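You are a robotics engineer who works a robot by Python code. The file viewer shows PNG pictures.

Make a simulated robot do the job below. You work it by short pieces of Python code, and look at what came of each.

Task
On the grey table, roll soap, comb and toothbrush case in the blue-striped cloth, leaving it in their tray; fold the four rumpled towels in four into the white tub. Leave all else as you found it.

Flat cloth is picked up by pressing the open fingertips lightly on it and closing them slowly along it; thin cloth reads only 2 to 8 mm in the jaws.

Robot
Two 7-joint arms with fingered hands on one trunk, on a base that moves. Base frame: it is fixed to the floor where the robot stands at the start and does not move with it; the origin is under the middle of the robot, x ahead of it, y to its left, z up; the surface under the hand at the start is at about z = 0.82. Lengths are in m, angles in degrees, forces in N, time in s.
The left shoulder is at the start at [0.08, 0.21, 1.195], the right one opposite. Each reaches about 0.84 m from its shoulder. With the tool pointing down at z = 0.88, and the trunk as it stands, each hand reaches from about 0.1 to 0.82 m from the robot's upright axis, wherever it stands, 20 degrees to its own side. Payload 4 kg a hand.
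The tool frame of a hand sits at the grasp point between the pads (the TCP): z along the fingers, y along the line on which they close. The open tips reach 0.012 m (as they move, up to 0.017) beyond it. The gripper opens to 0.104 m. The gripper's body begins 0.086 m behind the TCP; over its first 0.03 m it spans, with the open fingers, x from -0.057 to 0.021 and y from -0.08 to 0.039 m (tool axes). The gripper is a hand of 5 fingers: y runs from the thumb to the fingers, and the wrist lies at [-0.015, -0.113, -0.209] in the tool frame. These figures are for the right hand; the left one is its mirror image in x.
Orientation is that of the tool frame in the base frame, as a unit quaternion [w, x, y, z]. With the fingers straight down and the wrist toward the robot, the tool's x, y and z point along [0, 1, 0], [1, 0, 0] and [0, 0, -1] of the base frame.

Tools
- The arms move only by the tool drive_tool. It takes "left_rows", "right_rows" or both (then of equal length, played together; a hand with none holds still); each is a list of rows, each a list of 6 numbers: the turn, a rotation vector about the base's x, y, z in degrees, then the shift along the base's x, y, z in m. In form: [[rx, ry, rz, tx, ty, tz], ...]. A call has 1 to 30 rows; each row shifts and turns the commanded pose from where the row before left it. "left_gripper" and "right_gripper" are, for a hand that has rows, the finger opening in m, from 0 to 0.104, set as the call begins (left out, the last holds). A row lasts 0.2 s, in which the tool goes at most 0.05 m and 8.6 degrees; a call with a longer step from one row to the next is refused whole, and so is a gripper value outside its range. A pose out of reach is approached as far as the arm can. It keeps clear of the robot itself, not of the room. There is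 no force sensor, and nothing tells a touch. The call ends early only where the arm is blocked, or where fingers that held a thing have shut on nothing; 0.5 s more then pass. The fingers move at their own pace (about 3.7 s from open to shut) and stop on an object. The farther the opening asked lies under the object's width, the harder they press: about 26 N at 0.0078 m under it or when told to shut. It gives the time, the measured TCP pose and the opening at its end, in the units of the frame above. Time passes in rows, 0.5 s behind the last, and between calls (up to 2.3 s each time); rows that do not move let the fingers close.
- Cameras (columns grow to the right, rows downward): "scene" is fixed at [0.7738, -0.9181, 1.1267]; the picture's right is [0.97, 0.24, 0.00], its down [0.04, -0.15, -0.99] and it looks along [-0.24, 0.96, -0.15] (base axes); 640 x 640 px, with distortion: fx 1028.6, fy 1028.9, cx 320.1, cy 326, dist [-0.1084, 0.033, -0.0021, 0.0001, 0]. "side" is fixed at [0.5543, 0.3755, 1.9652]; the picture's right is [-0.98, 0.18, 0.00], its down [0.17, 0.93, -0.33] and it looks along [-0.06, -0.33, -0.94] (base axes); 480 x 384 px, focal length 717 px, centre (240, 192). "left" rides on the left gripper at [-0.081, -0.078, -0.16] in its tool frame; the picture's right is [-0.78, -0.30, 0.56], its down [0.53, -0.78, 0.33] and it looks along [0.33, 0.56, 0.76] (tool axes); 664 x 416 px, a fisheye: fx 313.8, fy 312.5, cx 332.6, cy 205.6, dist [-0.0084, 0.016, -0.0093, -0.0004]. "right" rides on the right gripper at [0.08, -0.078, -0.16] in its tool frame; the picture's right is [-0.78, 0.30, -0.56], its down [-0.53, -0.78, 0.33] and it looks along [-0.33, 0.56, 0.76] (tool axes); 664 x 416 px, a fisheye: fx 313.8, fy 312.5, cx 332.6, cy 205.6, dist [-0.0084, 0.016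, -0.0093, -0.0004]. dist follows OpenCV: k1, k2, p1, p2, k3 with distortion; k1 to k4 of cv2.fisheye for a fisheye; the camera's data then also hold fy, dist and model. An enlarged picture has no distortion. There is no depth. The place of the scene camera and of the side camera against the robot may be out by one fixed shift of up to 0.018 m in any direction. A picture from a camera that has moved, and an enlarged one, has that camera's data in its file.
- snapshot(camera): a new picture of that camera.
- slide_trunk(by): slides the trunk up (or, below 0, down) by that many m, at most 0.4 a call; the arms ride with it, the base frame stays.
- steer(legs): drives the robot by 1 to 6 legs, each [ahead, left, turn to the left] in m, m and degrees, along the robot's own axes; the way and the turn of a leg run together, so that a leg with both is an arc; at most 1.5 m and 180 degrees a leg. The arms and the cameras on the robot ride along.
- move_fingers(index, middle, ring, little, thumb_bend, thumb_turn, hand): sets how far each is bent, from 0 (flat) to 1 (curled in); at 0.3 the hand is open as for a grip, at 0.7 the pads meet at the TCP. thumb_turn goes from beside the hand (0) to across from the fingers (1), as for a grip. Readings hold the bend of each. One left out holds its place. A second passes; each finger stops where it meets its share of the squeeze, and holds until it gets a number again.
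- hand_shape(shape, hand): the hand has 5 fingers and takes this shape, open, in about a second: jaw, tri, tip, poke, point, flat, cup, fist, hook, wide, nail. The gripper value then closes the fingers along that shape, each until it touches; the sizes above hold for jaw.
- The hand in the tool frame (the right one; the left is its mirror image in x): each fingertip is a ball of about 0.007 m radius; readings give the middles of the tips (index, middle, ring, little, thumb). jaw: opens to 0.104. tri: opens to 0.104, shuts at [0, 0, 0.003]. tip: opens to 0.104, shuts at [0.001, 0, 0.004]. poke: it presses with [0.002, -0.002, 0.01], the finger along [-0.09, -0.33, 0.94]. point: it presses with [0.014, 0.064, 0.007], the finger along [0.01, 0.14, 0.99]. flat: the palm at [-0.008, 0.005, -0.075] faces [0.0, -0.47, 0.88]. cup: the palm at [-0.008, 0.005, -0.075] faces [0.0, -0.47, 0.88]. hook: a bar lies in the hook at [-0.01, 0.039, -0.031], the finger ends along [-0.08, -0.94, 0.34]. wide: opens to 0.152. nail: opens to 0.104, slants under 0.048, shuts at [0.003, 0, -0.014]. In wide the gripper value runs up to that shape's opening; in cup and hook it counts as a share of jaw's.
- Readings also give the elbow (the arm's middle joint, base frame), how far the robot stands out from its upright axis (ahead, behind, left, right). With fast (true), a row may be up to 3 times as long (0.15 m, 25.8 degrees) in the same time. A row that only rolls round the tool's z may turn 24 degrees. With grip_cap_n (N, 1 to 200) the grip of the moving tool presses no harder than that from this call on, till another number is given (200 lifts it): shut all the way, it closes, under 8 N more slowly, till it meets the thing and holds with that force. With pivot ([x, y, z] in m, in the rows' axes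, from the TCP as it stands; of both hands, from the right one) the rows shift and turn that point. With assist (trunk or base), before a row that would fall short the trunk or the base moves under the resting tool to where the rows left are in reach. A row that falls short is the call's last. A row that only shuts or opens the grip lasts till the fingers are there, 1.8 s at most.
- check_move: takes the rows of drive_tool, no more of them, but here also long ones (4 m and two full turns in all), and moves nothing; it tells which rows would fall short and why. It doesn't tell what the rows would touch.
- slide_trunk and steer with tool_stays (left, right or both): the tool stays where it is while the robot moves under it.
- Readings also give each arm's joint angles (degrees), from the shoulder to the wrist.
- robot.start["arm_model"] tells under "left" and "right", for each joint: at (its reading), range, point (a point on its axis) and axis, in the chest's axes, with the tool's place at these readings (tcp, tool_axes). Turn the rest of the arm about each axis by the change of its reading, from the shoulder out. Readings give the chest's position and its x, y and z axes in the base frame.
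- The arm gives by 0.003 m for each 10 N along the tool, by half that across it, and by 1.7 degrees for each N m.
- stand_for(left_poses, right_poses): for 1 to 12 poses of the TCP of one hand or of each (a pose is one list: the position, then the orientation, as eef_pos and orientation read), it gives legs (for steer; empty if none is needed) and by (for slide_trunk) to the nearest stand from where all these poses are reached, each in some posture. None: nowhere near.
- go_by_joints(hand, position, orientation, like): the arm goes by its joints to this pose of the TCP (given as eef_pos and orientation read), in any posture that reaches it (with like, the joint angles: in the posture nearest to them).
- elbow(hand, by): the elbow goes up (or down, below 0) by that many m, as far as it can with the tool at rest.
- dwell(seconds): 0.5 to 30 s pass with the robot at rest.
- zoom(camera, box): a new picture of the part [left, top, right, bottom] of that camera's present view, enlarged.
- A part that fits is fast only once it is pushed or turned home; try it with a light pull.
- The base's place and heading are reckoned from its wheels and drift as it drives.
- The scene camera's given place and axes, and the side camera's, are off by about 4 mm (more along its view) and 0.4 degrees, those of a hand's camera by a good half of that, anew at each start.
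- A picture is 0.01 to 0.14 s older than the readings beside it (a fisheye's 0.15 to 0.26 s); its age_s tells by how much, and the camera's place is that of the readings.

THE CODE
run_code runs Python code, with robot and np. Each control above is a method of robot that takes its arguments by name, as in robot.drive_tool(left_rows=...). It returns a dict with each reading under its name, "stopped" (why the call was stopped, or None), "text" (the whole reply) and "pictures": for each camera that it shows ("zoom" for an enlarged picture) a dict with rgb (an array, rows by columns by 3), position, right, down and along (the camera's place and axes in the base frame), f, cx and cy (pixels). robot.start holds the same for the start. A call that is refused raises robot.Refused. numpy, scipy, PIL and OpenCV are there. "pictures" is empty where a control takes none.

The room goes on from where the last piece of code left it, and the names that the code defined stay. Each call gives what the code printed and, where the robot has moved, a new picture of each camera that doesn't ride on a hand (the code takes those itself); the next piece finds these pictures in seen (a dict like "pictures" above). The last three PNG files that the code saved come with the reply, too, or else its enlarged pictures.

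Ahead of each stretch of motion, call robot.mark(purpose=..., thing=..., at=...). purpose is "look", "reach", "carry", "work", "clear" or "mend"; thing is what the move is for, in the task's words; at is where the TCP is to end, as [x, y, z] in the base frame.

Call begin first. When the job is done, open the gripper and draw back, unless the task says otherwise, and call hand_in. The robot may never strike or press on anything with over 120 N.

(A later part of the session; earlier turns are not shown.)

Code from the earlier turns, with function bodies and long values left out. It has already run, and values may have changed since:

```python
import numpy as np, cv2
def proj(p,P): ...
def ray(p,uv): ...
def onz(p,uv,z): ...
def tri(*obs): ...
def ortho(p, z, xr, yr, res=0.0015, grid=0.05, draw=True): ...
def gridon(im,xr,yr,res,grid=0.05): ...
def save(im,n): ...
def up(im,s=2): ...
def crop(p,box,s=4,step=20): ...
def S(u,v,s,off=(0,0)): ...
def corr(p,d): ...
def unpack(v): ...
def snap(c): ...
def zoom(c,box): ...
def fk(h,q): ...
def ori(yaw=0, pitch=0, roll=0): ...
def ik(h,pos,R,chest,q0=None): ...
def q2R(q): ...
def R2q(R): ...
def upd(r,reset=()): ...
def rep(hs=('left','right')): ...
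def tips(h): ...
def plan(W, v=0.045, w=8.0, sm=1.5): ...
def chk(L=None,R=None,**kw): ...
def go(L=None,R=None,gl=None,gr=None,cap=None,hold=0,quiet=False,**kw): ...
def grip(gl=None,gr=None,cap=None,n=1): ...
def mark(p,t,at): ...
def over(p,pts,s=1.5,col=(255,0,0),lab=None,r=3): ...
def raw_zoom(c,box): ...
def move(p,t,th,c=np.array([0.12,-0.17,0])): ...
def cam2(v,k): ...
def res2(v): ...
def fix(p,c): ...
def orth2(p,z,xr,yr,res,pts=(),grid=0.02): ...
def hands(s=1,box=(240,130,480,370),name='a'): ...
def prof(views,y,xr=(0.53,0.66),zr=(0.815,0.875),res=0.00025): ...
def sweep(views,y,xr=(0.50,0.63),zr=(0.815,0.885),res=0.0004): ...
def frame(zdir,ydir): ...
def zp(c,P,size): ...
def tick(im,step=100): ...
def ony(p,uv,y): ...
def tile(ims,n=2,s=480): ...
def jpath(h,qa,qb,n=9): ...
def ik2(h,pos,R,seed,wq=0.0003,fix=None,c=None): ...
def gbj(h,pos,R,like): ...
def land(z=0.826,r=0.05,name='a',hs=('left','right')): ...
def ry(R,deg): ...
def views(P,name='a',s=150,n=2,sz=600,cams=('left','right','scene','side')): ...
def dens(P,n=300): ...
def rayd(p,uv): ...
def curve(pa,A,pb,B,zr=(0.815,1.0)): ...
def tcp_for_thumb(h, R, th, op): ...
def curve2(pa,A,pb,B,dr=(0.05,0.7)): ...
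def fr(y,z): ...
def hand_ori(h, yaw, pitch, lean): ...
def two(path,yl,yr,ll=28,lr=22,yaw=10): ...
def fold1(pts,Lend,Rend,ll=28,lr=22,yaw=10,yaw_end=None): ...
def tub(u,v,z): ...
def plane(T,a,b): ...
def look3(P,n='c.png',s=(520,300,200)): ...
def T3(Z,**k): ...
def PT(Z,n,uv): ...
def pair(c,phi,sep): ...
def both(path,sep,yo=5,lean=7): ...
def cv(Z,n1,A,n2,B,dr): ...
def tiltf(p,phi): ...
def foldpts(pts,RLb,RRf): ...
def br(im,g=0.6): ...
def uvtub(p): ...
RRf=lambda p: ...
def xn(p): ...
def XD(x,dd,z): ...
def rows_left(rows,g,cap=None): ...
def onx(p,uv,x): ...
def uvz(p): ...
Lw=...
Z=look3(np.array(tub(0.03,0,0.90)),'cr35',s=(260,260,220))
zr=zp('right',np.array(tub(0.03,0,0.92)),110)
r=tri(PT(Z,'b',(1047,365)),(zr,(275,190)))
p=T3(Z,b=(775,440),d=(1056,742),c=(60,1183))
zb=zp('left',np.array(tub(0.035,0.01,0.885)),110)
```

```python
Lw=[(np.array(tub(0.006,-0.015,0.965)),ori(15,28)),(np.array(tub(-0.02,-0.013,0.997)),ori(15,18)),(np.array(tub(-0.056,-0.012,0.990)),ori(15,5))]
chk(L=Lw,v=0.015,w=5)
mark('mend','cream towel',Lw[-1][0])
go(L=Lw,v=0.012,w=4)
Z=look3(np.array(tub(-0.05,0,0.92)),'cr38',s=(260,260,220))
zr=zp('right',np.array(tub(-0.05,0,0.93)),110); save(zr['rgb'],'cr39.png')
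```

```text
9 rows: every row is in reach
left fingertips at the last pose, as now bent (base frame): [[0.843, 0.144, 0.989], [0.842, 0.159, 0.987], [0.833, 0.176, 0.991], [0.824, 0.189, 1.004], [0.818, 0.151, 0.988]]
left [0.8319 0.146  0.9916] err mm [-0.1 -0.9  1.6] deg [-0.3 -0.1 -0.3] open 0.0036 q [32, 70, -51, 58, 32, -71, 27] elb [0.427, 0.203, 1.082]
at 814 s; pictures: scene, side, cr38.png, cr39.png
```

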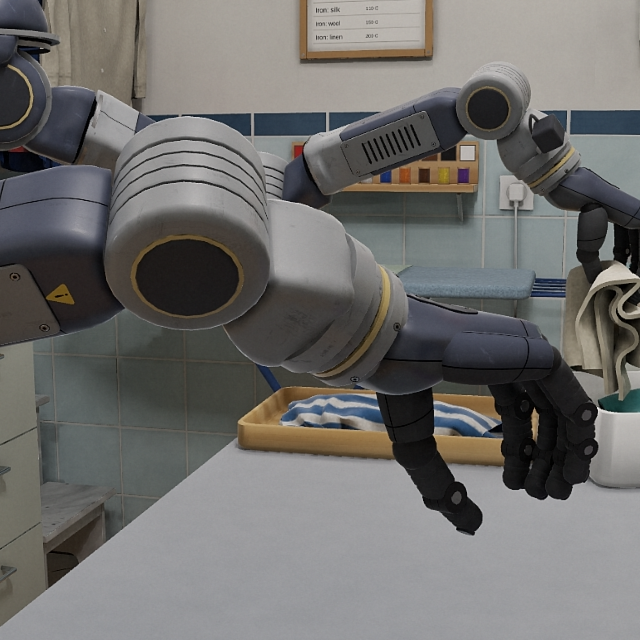

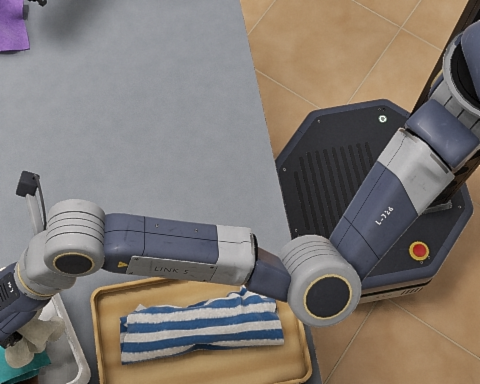

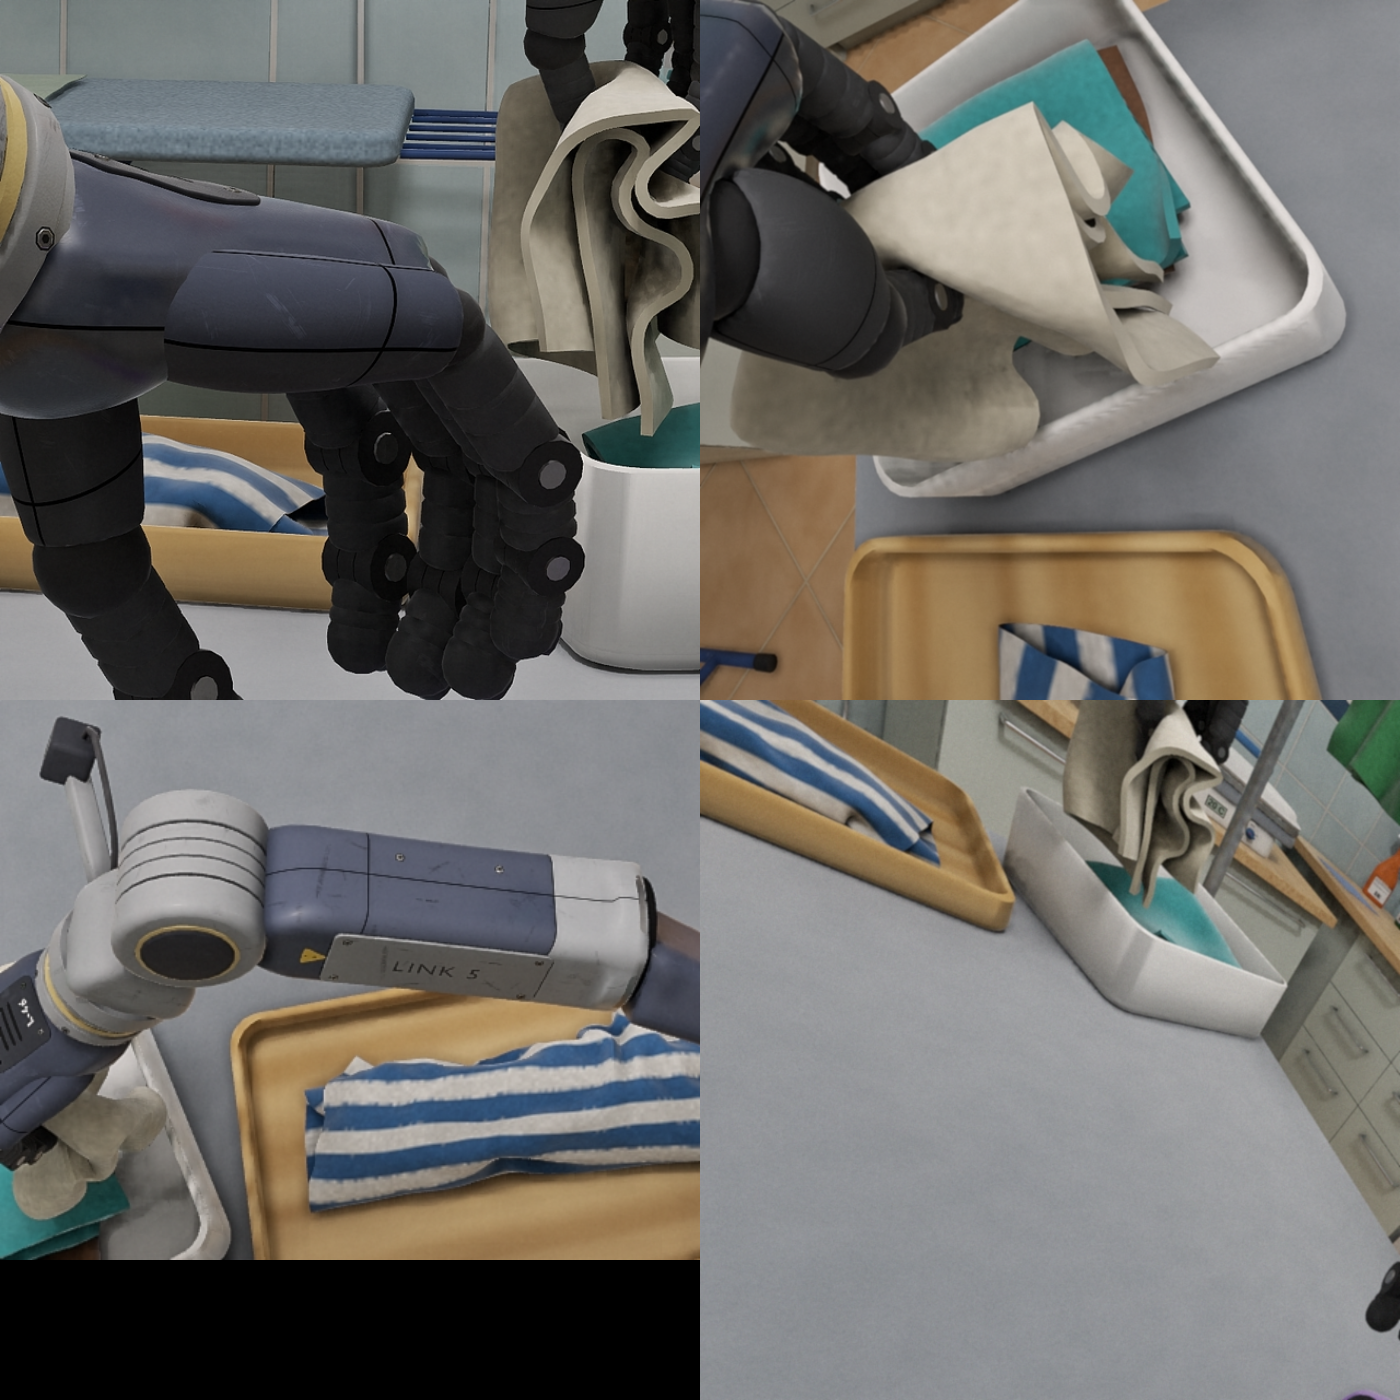

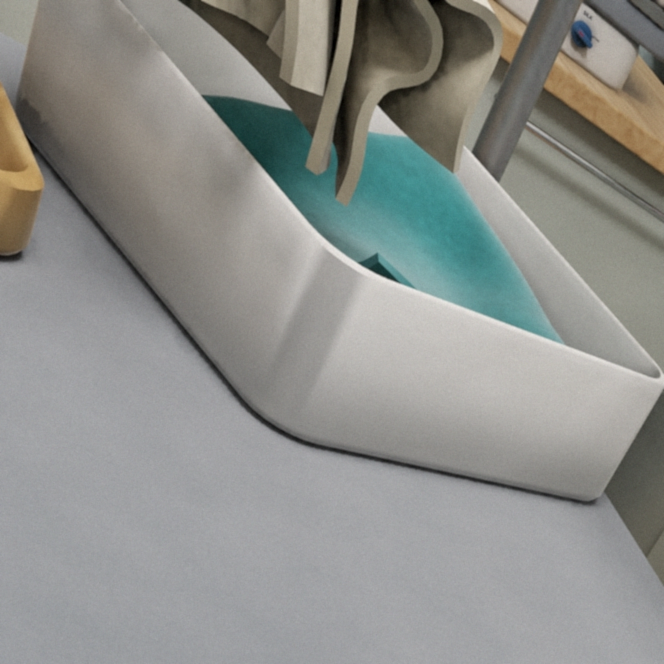

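```python
for nm,b,dd in [('L1',(1220,358),(283,78)),('L2',(1170,305),(314,172)),('L3',(1163,275),(343,202)),('L4',(1132,172),(455,172))]:
    r=tri(PT(Z,'b',b),(zr,dd)); print(nm,uvz(r[0]),np.round(r[1],4))
p=T3(Z,b=(1030,440),c=(160,1110),a=(508,345)); print('thumb-half end',uvz(p))
print('finger-half end',[uvz(onz(*PT(Z,'c',uv),z)) for uv in [(20,1185),(45,1215)] for z in (0.905,0.92)])
print('teal NR',[uvz(onz(*PT(Z,'b',uv),0.875)) for uv in [(1168,262),(1188,207),(1090,42)]])
```

```text
L1 (-0.106, -0.058, 0.93) [0.0018 0.0018]
L2 (-0.078, -0.047, 0.901) [0.0011 0.0011]
L3 (-0.065, -0.05, 0.896) [0.0008 0.0008]
L4 (-0.038, -0.063, 0.929) [0.0001 0.0001]
[0.7833 0.1635 0.9168] [0.0033 0.0018 0.0027]
thumb-half end (-0.099, 0.017, 0.917)
finger-half end [(-0.01, 0.021, 0.905), (-0.013, 0.025, 0.92), (-0.017, 0.043, 0.905), (-0.02, 0.046, 0.92)]
teal NR [(-0.053, -0.051, 0.875), (-0.036, -0.069, 0.875), (0.066, -0.07, 0.875)]
at 814 s; pictures: none, as the robot has not moved
```

```python
Lw=[(np.array(tub(-0.063,-0.012,0.976)),ori(28,-6)),(np.array(tub(-0.063,-0.012,0.946)),ori(28,-6)),(np.array(tub(-0.045,-0.012,0.938)),ori(26,-3))]
Lw2=[(np.array(tub(-0.010,-0.012,0.925)),ori(20,4)),(np.array(tub(0.018,-0.012,0.906)),ori(16,11)),(np.array(tub(0.030,-0.012,0.893)),ori(15,14))]
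chk(L=Lw+Lw2,v=0.012,w=4)
mark('carry','cream towel',Lw2[-1][0])
go(L=Lw,v=0.008,w=4)
Z=look3(np.array(tub(-0.05,0,0.90)),'cr40',s=(260,260,220))
zr=zp('right',np.array(tub(-0.05,0,0.92)),110); save(zr['rgb'],'cr41.png')
```

```text
18 rows: every row is in reach
left fingertips at the last pose, as now bent (base frame): [[0.924, 0.166, 0.894], [0.924, 0.181, 0.892], [0.914, 0.198, 0.895], [0.906, 0.211, 0.907], [0.9, 0.172, 0.888]]
left [0.8428 0.1499 0.9397] err mm [0.2 0.1 1.7] deg [-0.4 -0.1  0.1] open 0.0028 q [24, 73, -52, 41, 31, -71, 35] elb [0.451, 0.173, 1.095]
at 817 s; pictures: scene, side, cr40.png, cr41.png
```

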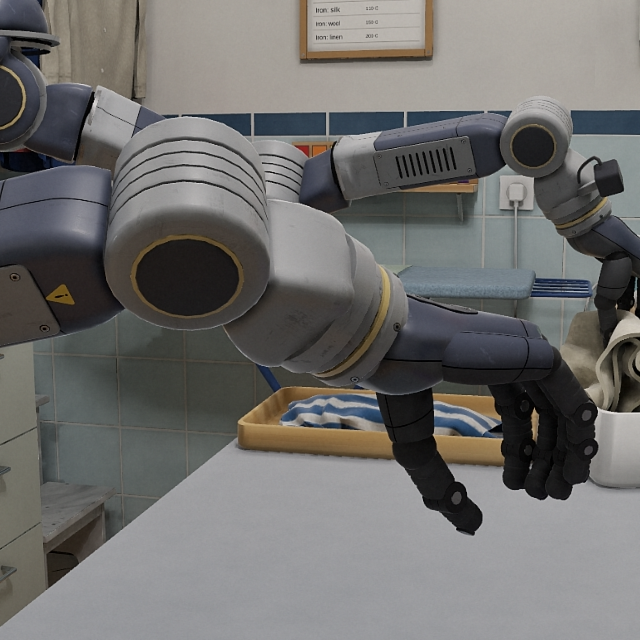

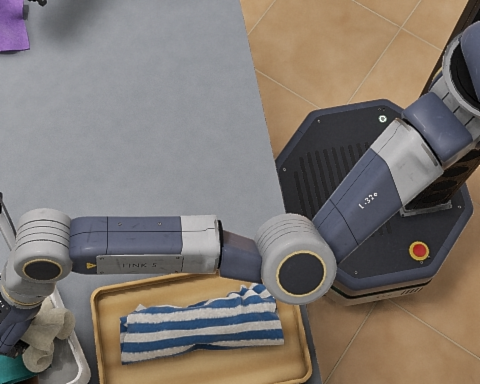

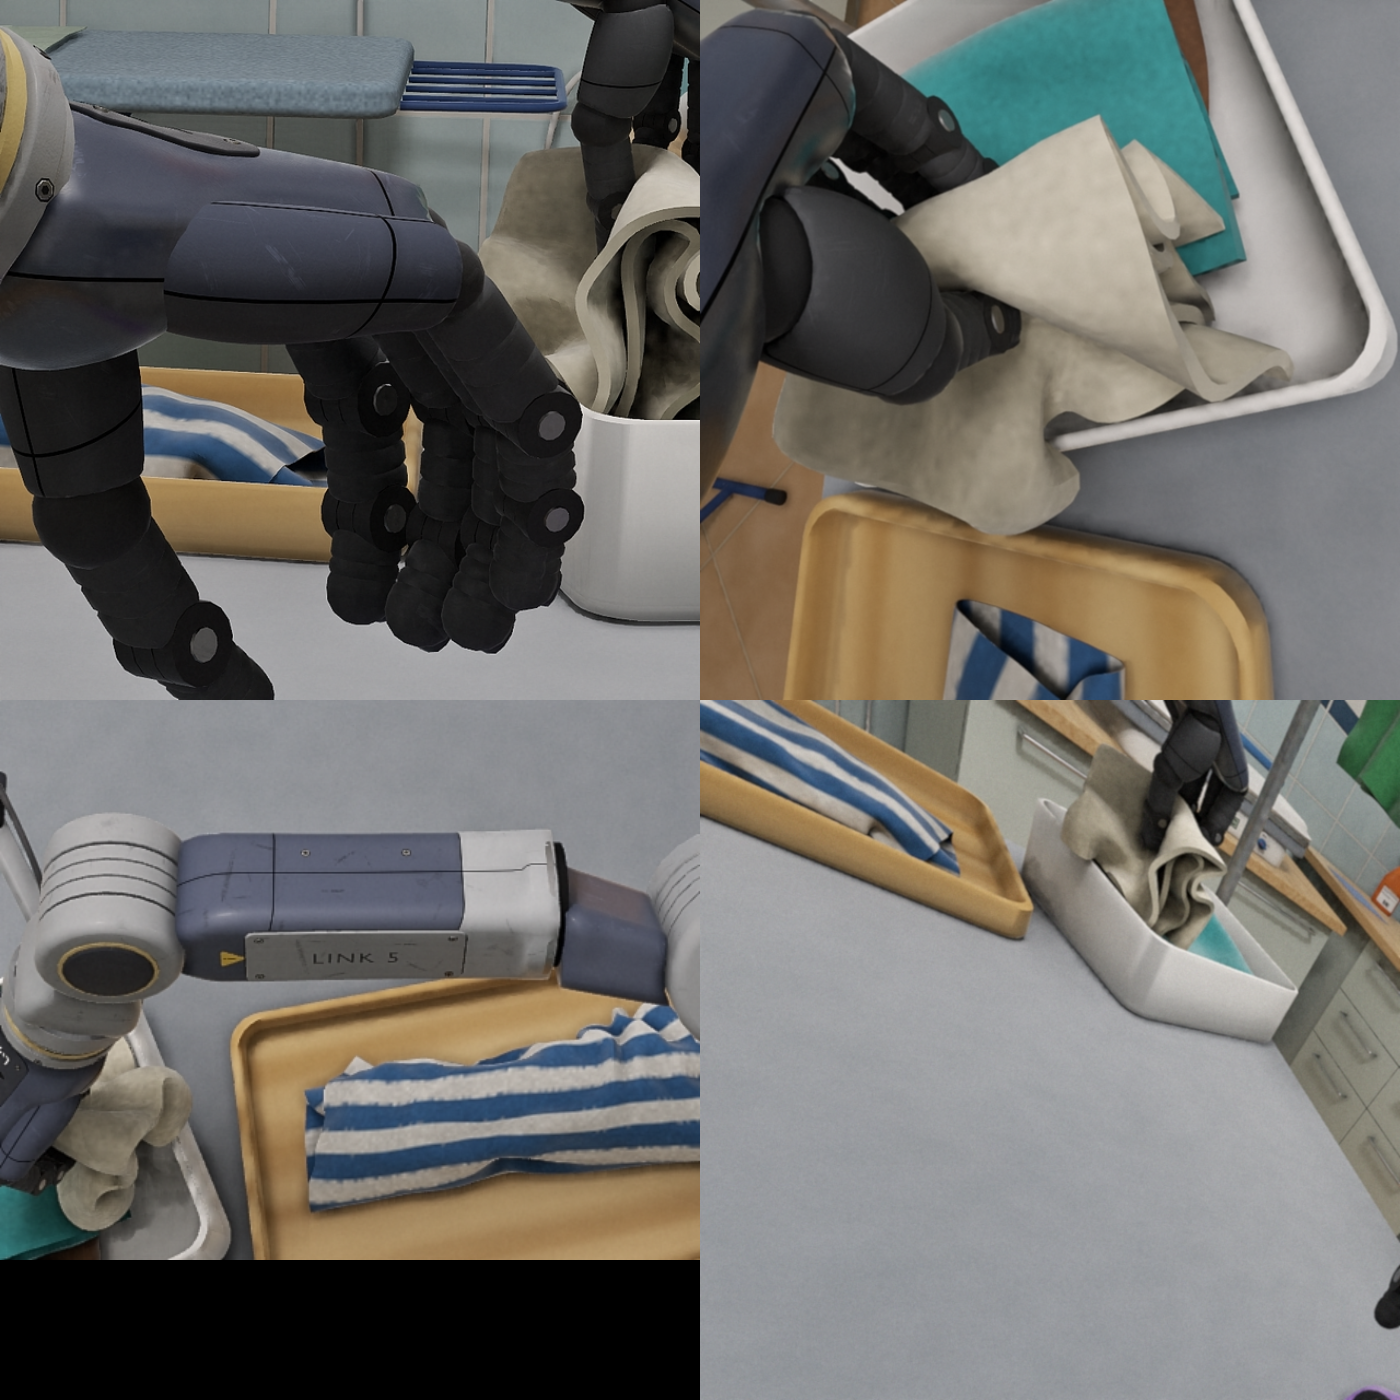

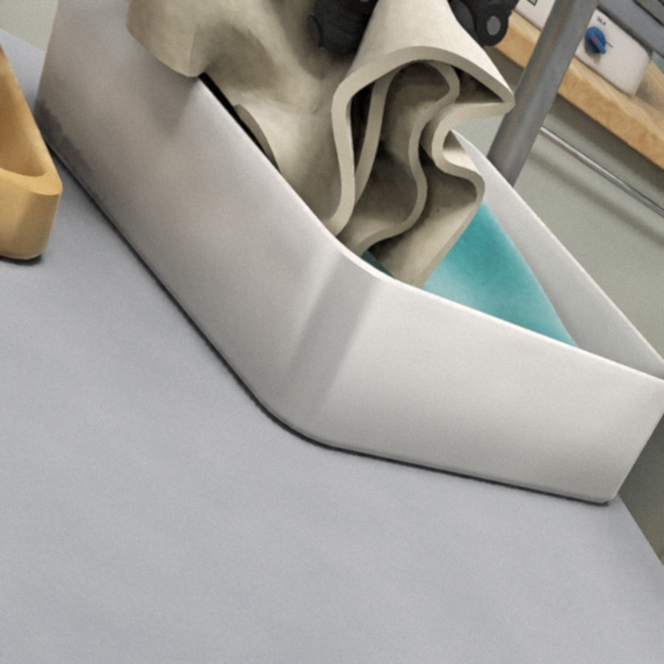

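```python
Lw2=[(np.array(tub(-0.010,-0.012,0.927)),ori(20,4)),(np.array(tub(0.018,-0.012,0.910)),ori(16,11)),(np.array(tub(0.032,-0.012,0.898)),ori(15,14))]
mark('carry','cream towel',Lw2[-1][0])
go(L=Lw2,v=0.008,w=4)
Z=look3(np.array(tub(-0.01,0,0.89)),'cr42',s=(260,260,220))
zr=zp('right',np.array(tub(-0.0,0,0.91)),110); save(zr['rgb'],'cr43.png')
```

```text
left [0.9169 0.1693 0.9005] err mm [-0.1 -0.4  2.5] deg [-0.3  0.1 -0.3] open 0.0014 q [20, 70, -51, 25, 30, -38, 23] elb [0.454, 0.154, 1.081]
at 820 s; pictures: scene, side, cr42.png, cr43.png
```

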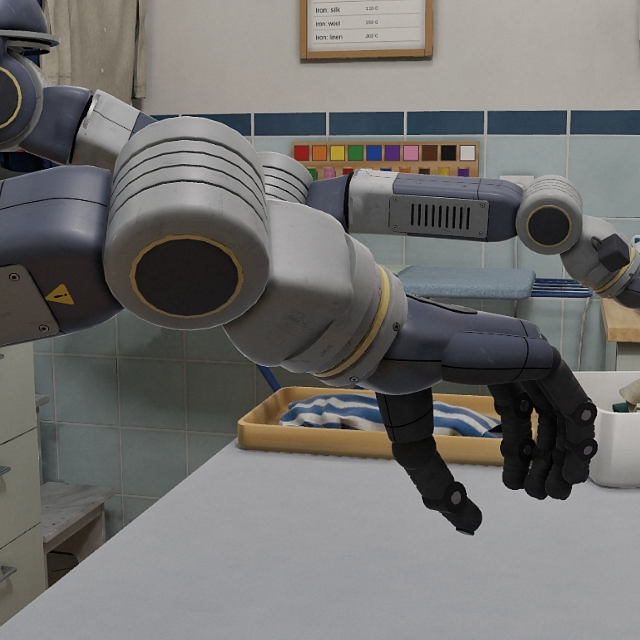

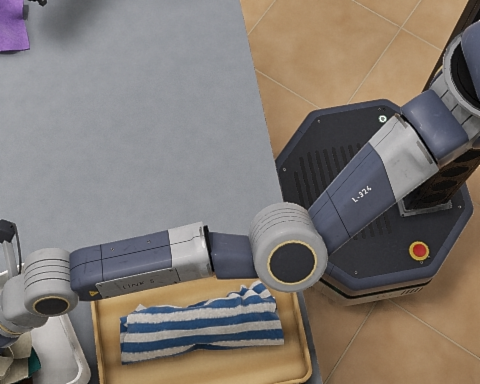

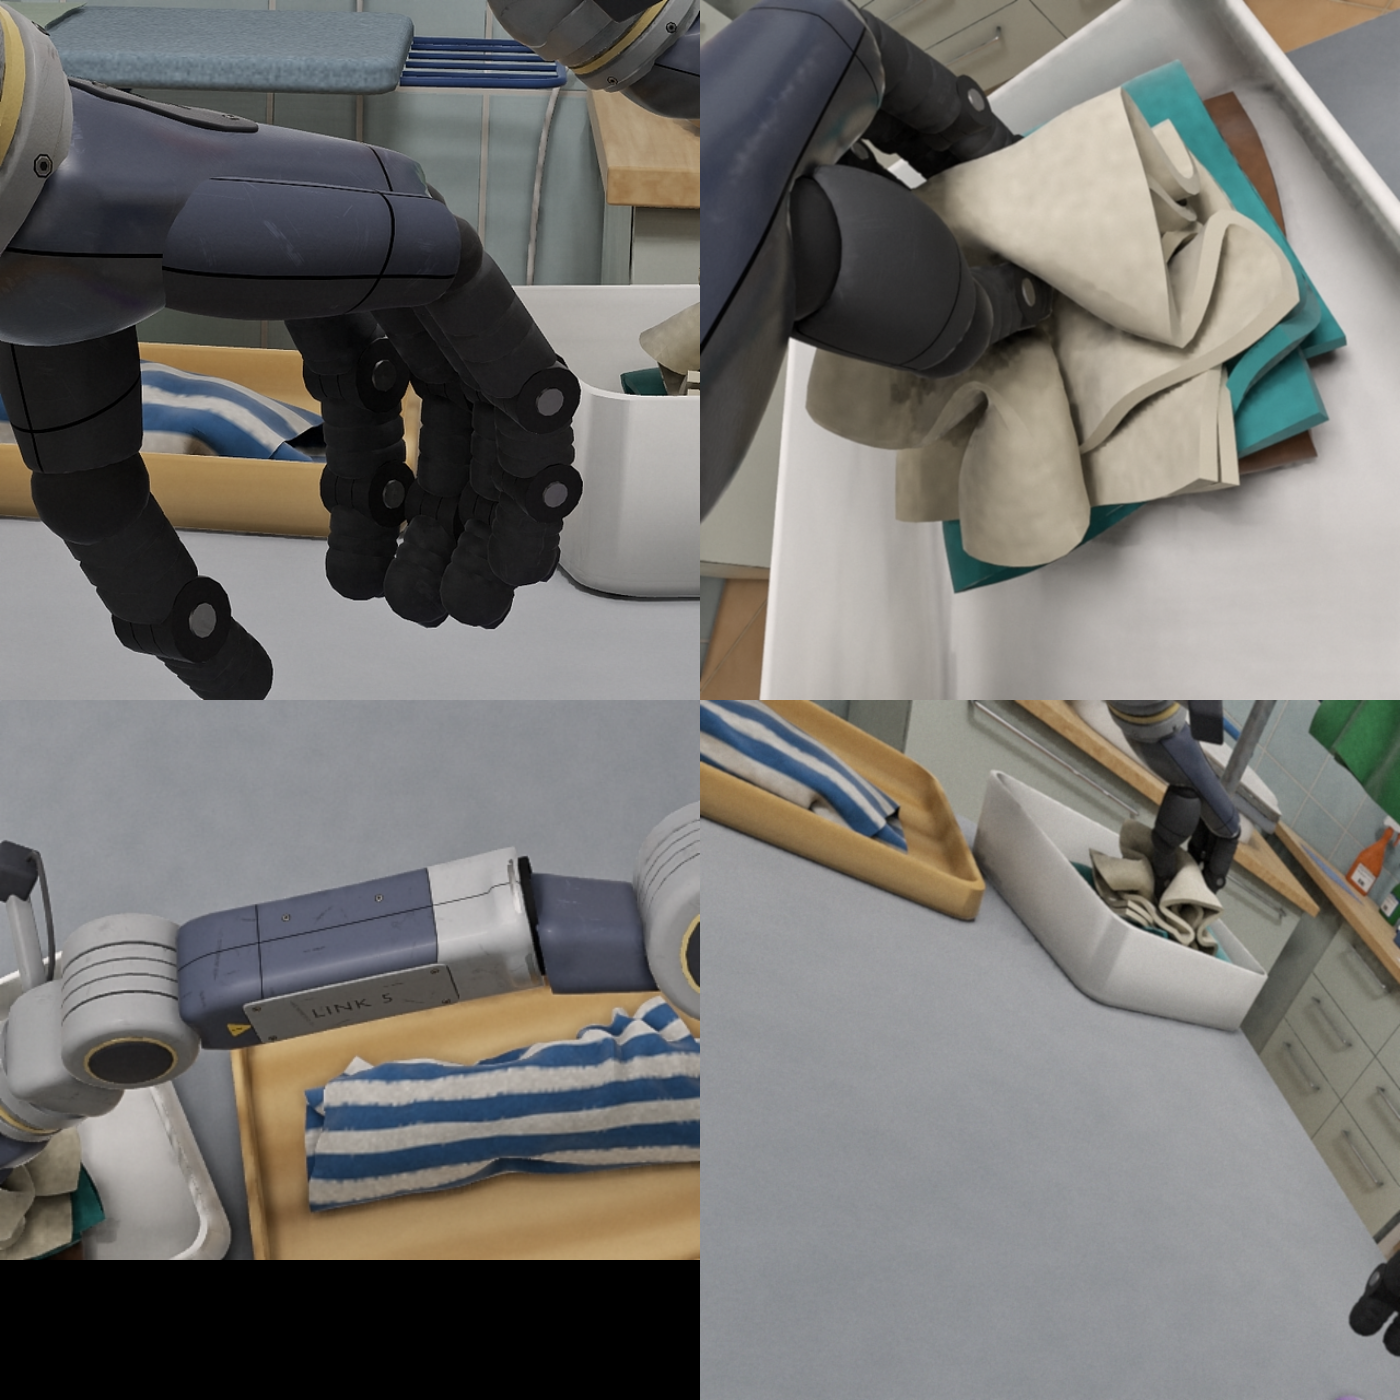

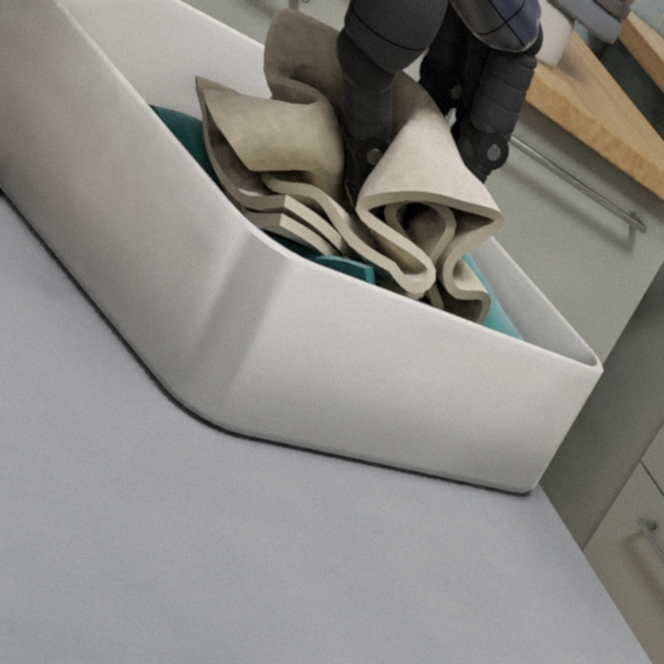

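```python
mark('clear','cream towel',tub(0.036,-0.012,0.903))
go(L=[(np.array(tub(0.037,-0.012,0.902)),ori(15,15))],gl=0.05,v=0.002,hold=3)
print([uvz(t) for t in tips('left')])
Z=look3(np.array(tub(0.01,0,0.89)),'cr44',s=(260,260,220))
zr=zp('right',np.array(tub(-0.0,0,0.91)),110); save(zr['rgb'],'cr45.png')
```

```text
left [0.9216 0.1709 0.9039] err mm [-0.2 -0.1  1.9] deg [-0.2  0.1 -0.2] open 0.0272 q [20, 71, -51, 24, 30, -37, 23] elb [0.456, 0.153, 1.083]
[(0.058, -0.018, 0.905), (0.058, -0.002, 0.906), (0.051, 0.016, 0.907), (0.05, 0.03, 0.92), (0.018, -0.012, 0.897)]
at 822 s; pictures: scene, side, cr44.png, cr45.png
```

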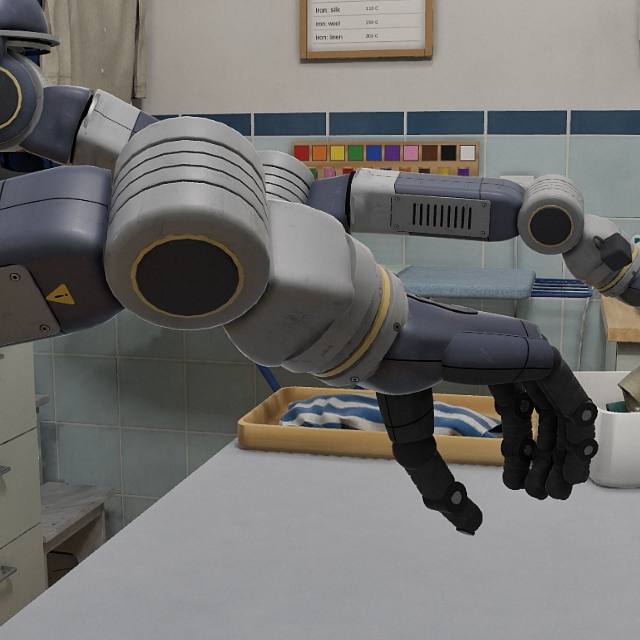

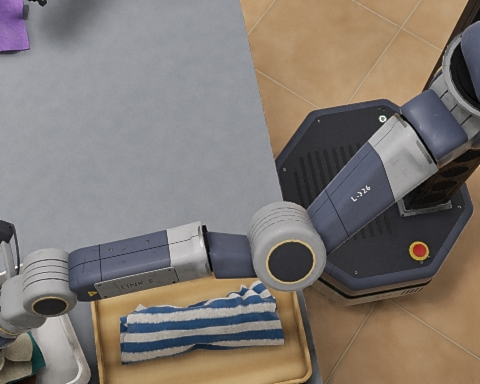

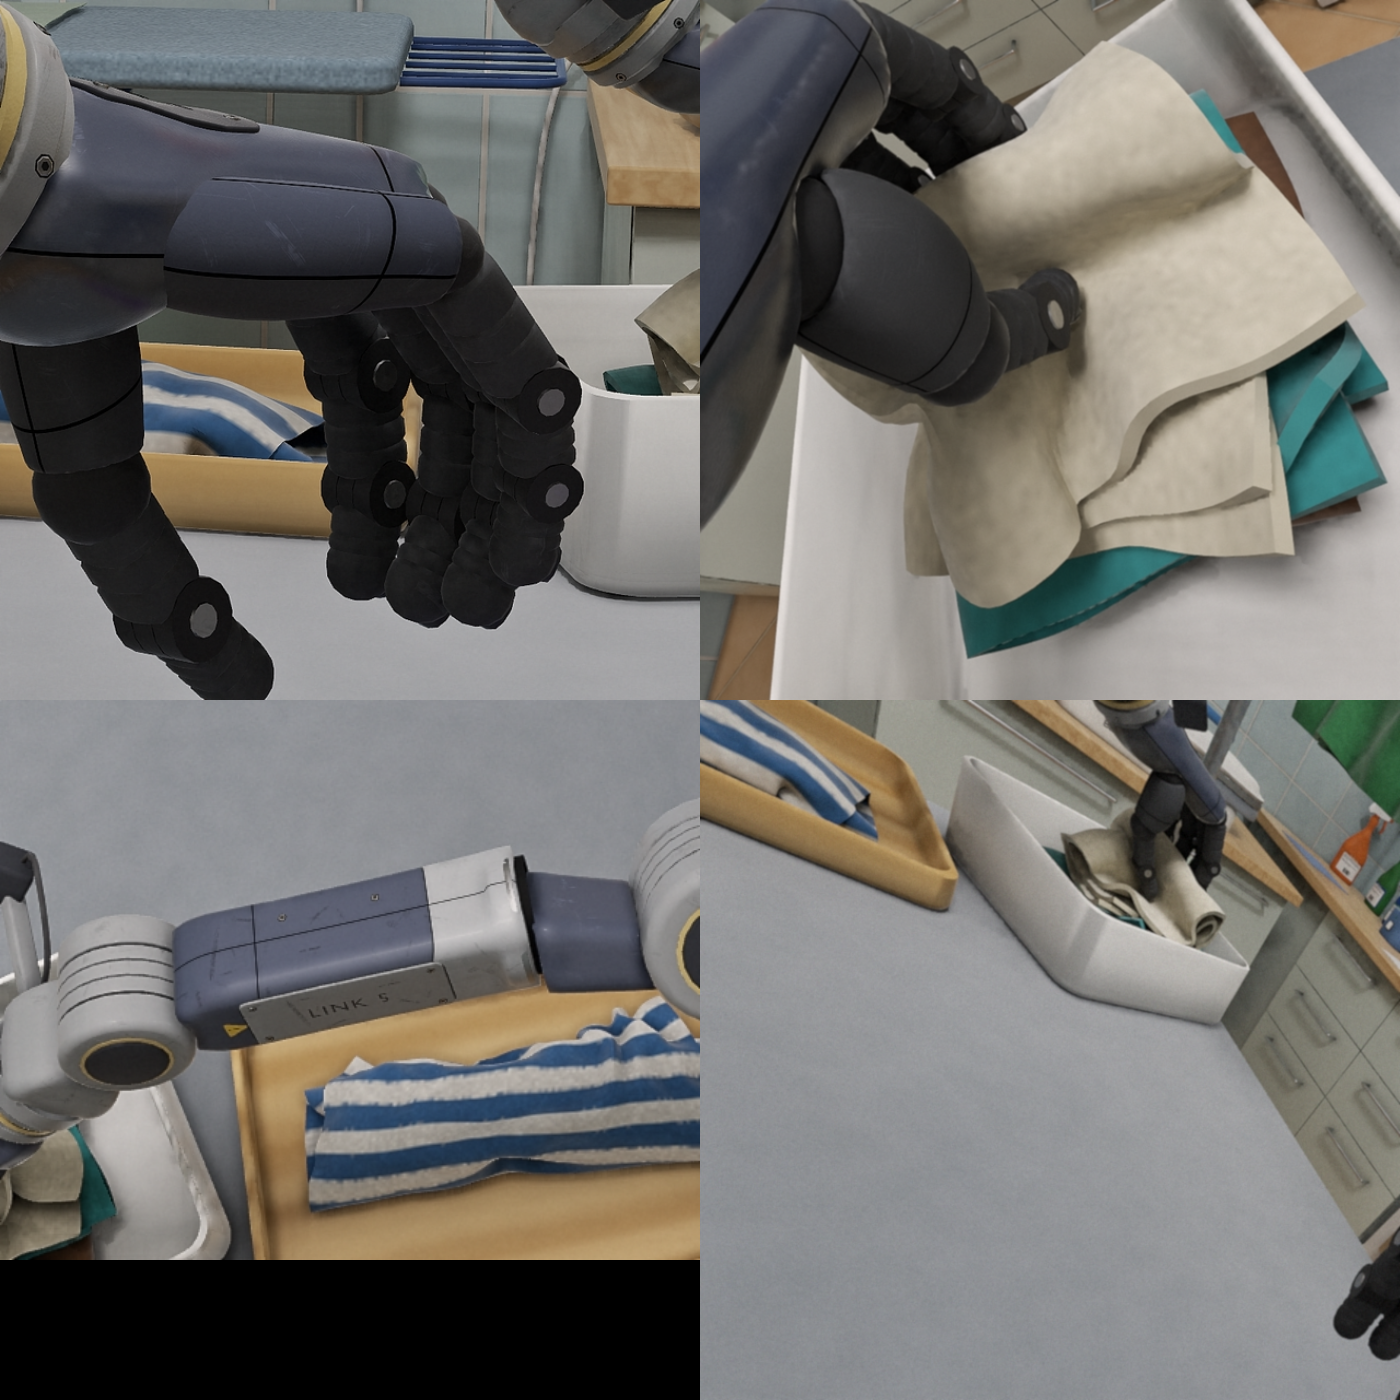

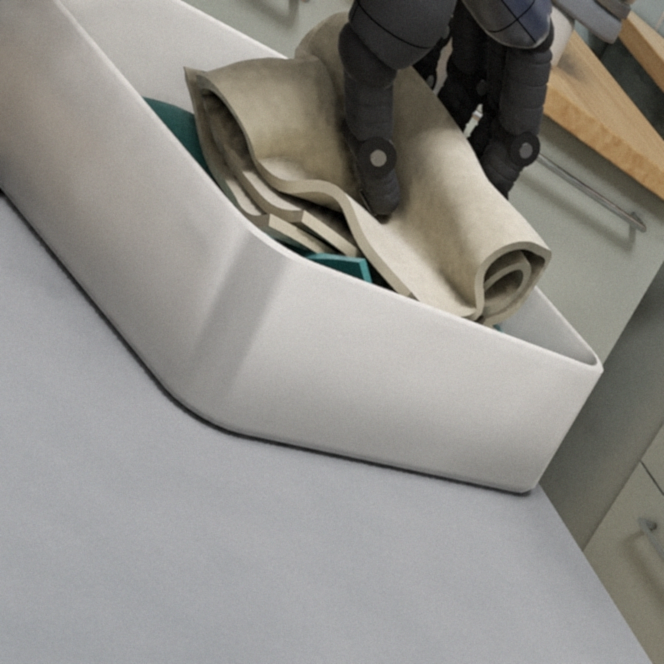

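```python
mark('clear','cream towel',tub(0.02,-0.012,0.98))
grip(gl=0.055,n=1)
go(L=[(np.array(tub(0.045,-0.012,0.915)),ori(15,17)),(np.array(tub(0.045,-0.012,0.945)),ori(15,18)),(np.array(tub(0.015,-0.012,0.975)),ori(15,12))],v=0.012)
Z=look3(np.array(tub(0.01,0,0.89)),'cr46',s=(260,260,220))
zr=zp('right',np.array(tub(-0.0,0,0.91)),110); save(zr['rgb'],'cr47.png')
```

```text
left [0.9217 0.1704 0.9035] err mm [-0.1 -0.6  1.5] deg [-0.2  0.1 -0.2] open 0.0566 q [20, 71, -51, 24, 30, -37, 23] elb [0.456, 0.152, 1.083]
left [0.9001 0.1648 0.9768] err mm [-0.5 -0.5  1.8] deg [-0.   0.1 -0.2] open 0.054 q [25, 74, -51, 38, 32, -53, 24] elb [0.451, 0.177, 1.101]
at 826 s; pictures: scene, side, cr46.png, cr47.png
```

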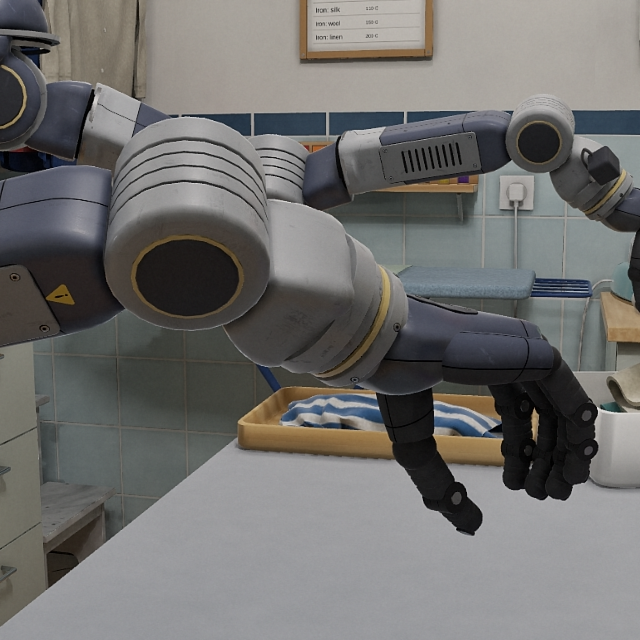

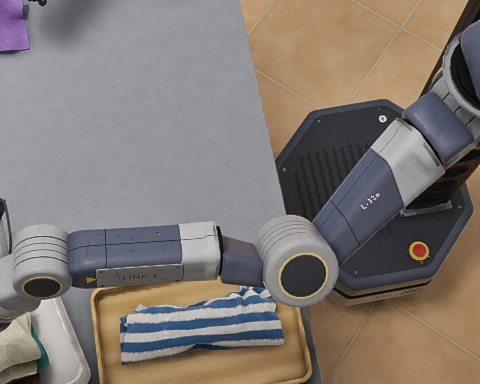

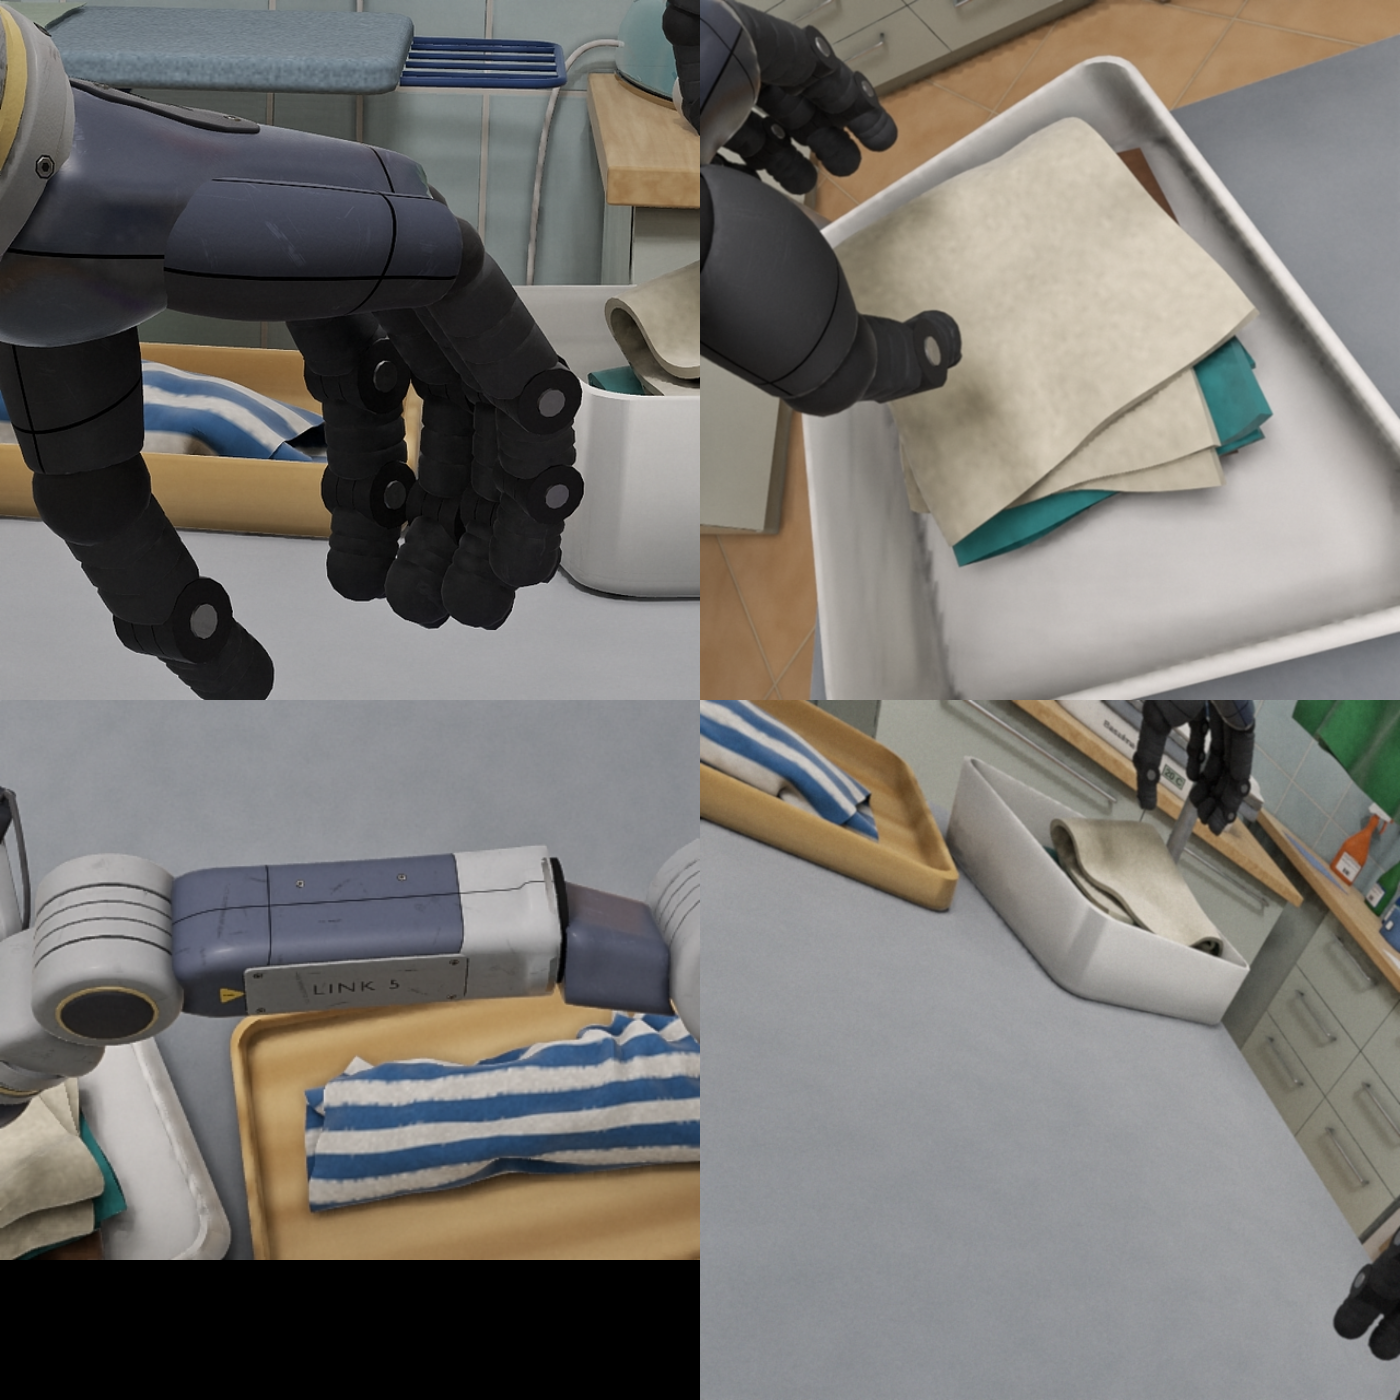

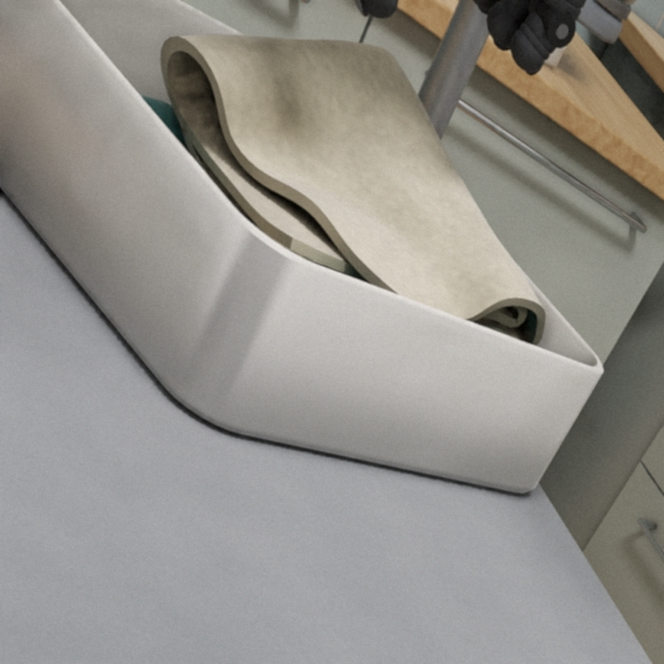

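```python
r=tri(PT(Z,'b',(1218,445)),(zr,(293,240))); print('L2',uvz(r[0]),r[1])
for nm,uv in [('L1',(1255,308)),('L2',(1218,445)),('L3',(1224,484)),('far right',(1075,118)),('near left top',(955,545)),('near left low',(912,512)),('tealNR',(1271,412)),('tealNL',(959,566))]:
    print(nm,[uvz(onz(*PT(Z,'b',uv),z)) for z in (0.868,0.88,0.895)])
p=T3(Z,b=(955,545),c=(103,1190),a=(606,305)); print(uvz(p))
zb=zp('left',np.array(tub(-0.01,-0.05,0.88)),130); save(br(zb['rgb']),'cr48.png')
```

```text
L2 (-0.051, -0.054, 0.881) [0.0, 0.0]
L1 [(-0.014, -0.085, 0.868), (-0.018, -0.085, 0.88), (-0.023, -0.085, 0.895)]
L2 [(-0.048, -0.052, 0.868), (-0.051, -0.054, 0.88), (-0.053, -0.056, 0.895)]
L3 [(-0.059, -0.048, 0.868), (-0.06, -0.05, 0.88), (-0.063, -0.052, 0.895)]
far right [(0.097, -0.064, 0.868), (0.087, -0.065, 0.88), (0.076, -0.067, 0.895)]
near left top [(-0.049, 0.054, 0.868), (-0.051, 0.047, 0.88), (-0.054, 0.038, 0.895)]
near left low [(-0.033, 0.071, 0.868), (-0.036, 0.063, 0.88), (-0.04, 0.053, 0.895)]
tealNR [(-0.045, -0.071, 0.868), (-0.047, -0.072, 0.88), (-0.05, -0.073, 0.895)]
tealNL [(-0.056, 0.054, 0.868), (-0.058, 0.047, 0.88), (-0.06, 0.039, 0.895)]
[0.8233 0.1985 0.8979] [0.0044 0.0028 0.0028]
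(-0.051, 0.04, 0.898)
at 826 s; pictures: cr48.png
```

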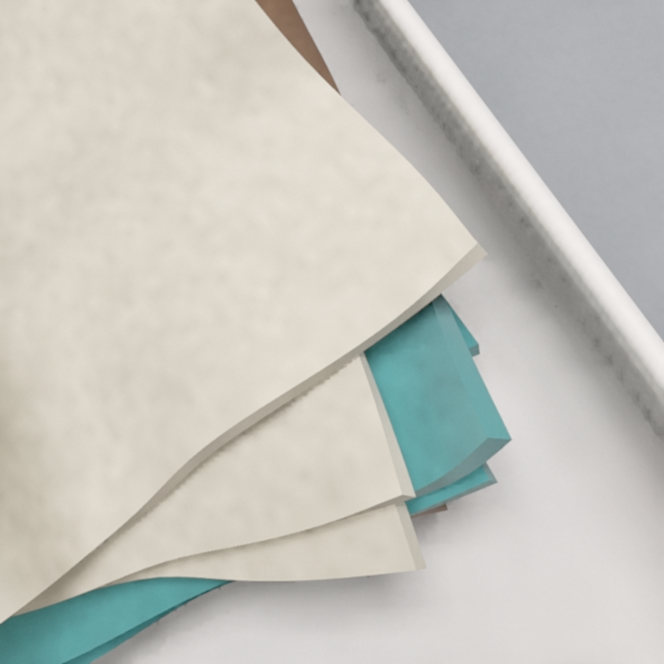

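```python
Rs=ori(15,11,0)
for roll in (-10,10):
    Rt=ori(15,11,roll); print(roll,np.round(Rt.apply([0.028,0.007,0]),4))
Rs=ori(15,11,10) if ori(15,11,10).apply([0.028,0.007,0])[2]>ori(15,11,-10).apply([0.028,0.007,0])[2] else ori(15,11,-10)
Lw=[(np.array(tub(0.012,-0.045,0.93)),Rs),(np.array(tub(0.012,-0.052,0.897)),Rs)]
chk(L=Lw+[(np.array(tub(0.012,-0.052,0.885)),Rs)],v=0.01,w=3)
mark('mend','cream towel',Lw[-1][0])
go(L=Lw,gl=0.0,v=0.008,w=3)
print([uvz(t) for t in tips('left')])
Z=look3(np.array(tub(0.0,-0.04,0.885)),'cr49',s=(260,200,220))
zr=zp('right',np.array(tub(-0.0,-0.03,0.90)),80); save(zr['rgb'],'cr50.png')
```

```text
-10 [ 0.0004  0.0287 -0.0034]
10 [-0.0014  0.0282  0.0061]
12 rows: every row is in reach
left fingertips at the last pose, as now bent (base frame): [[0.943, 0.129, 0.888], [0.937, 0.145, 0.891], [0.933, 0.161, 0.898], [0.929, 0.172, 0.912], [0.874, 0.117, 0.877]]
left [0.9078 0.1247 0.8984] err mm [-0.2 -1.2  1.4] deg [-0.4  0.1 -0.3] open 0.0 q [13, 72, -57, 26, 20, -48, 34] elb [0.468, 0.124, 1.09]
[(0.014, -0.059, 0.894), (0.012, -0.041, 0.898), (0.01, -0.025, 0.903), (0.01, -0.014, 0.917), (0.01, -0.052, 0.897)]
at 829 s; pictures: scene, side, cr49.png, cr50.png
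```

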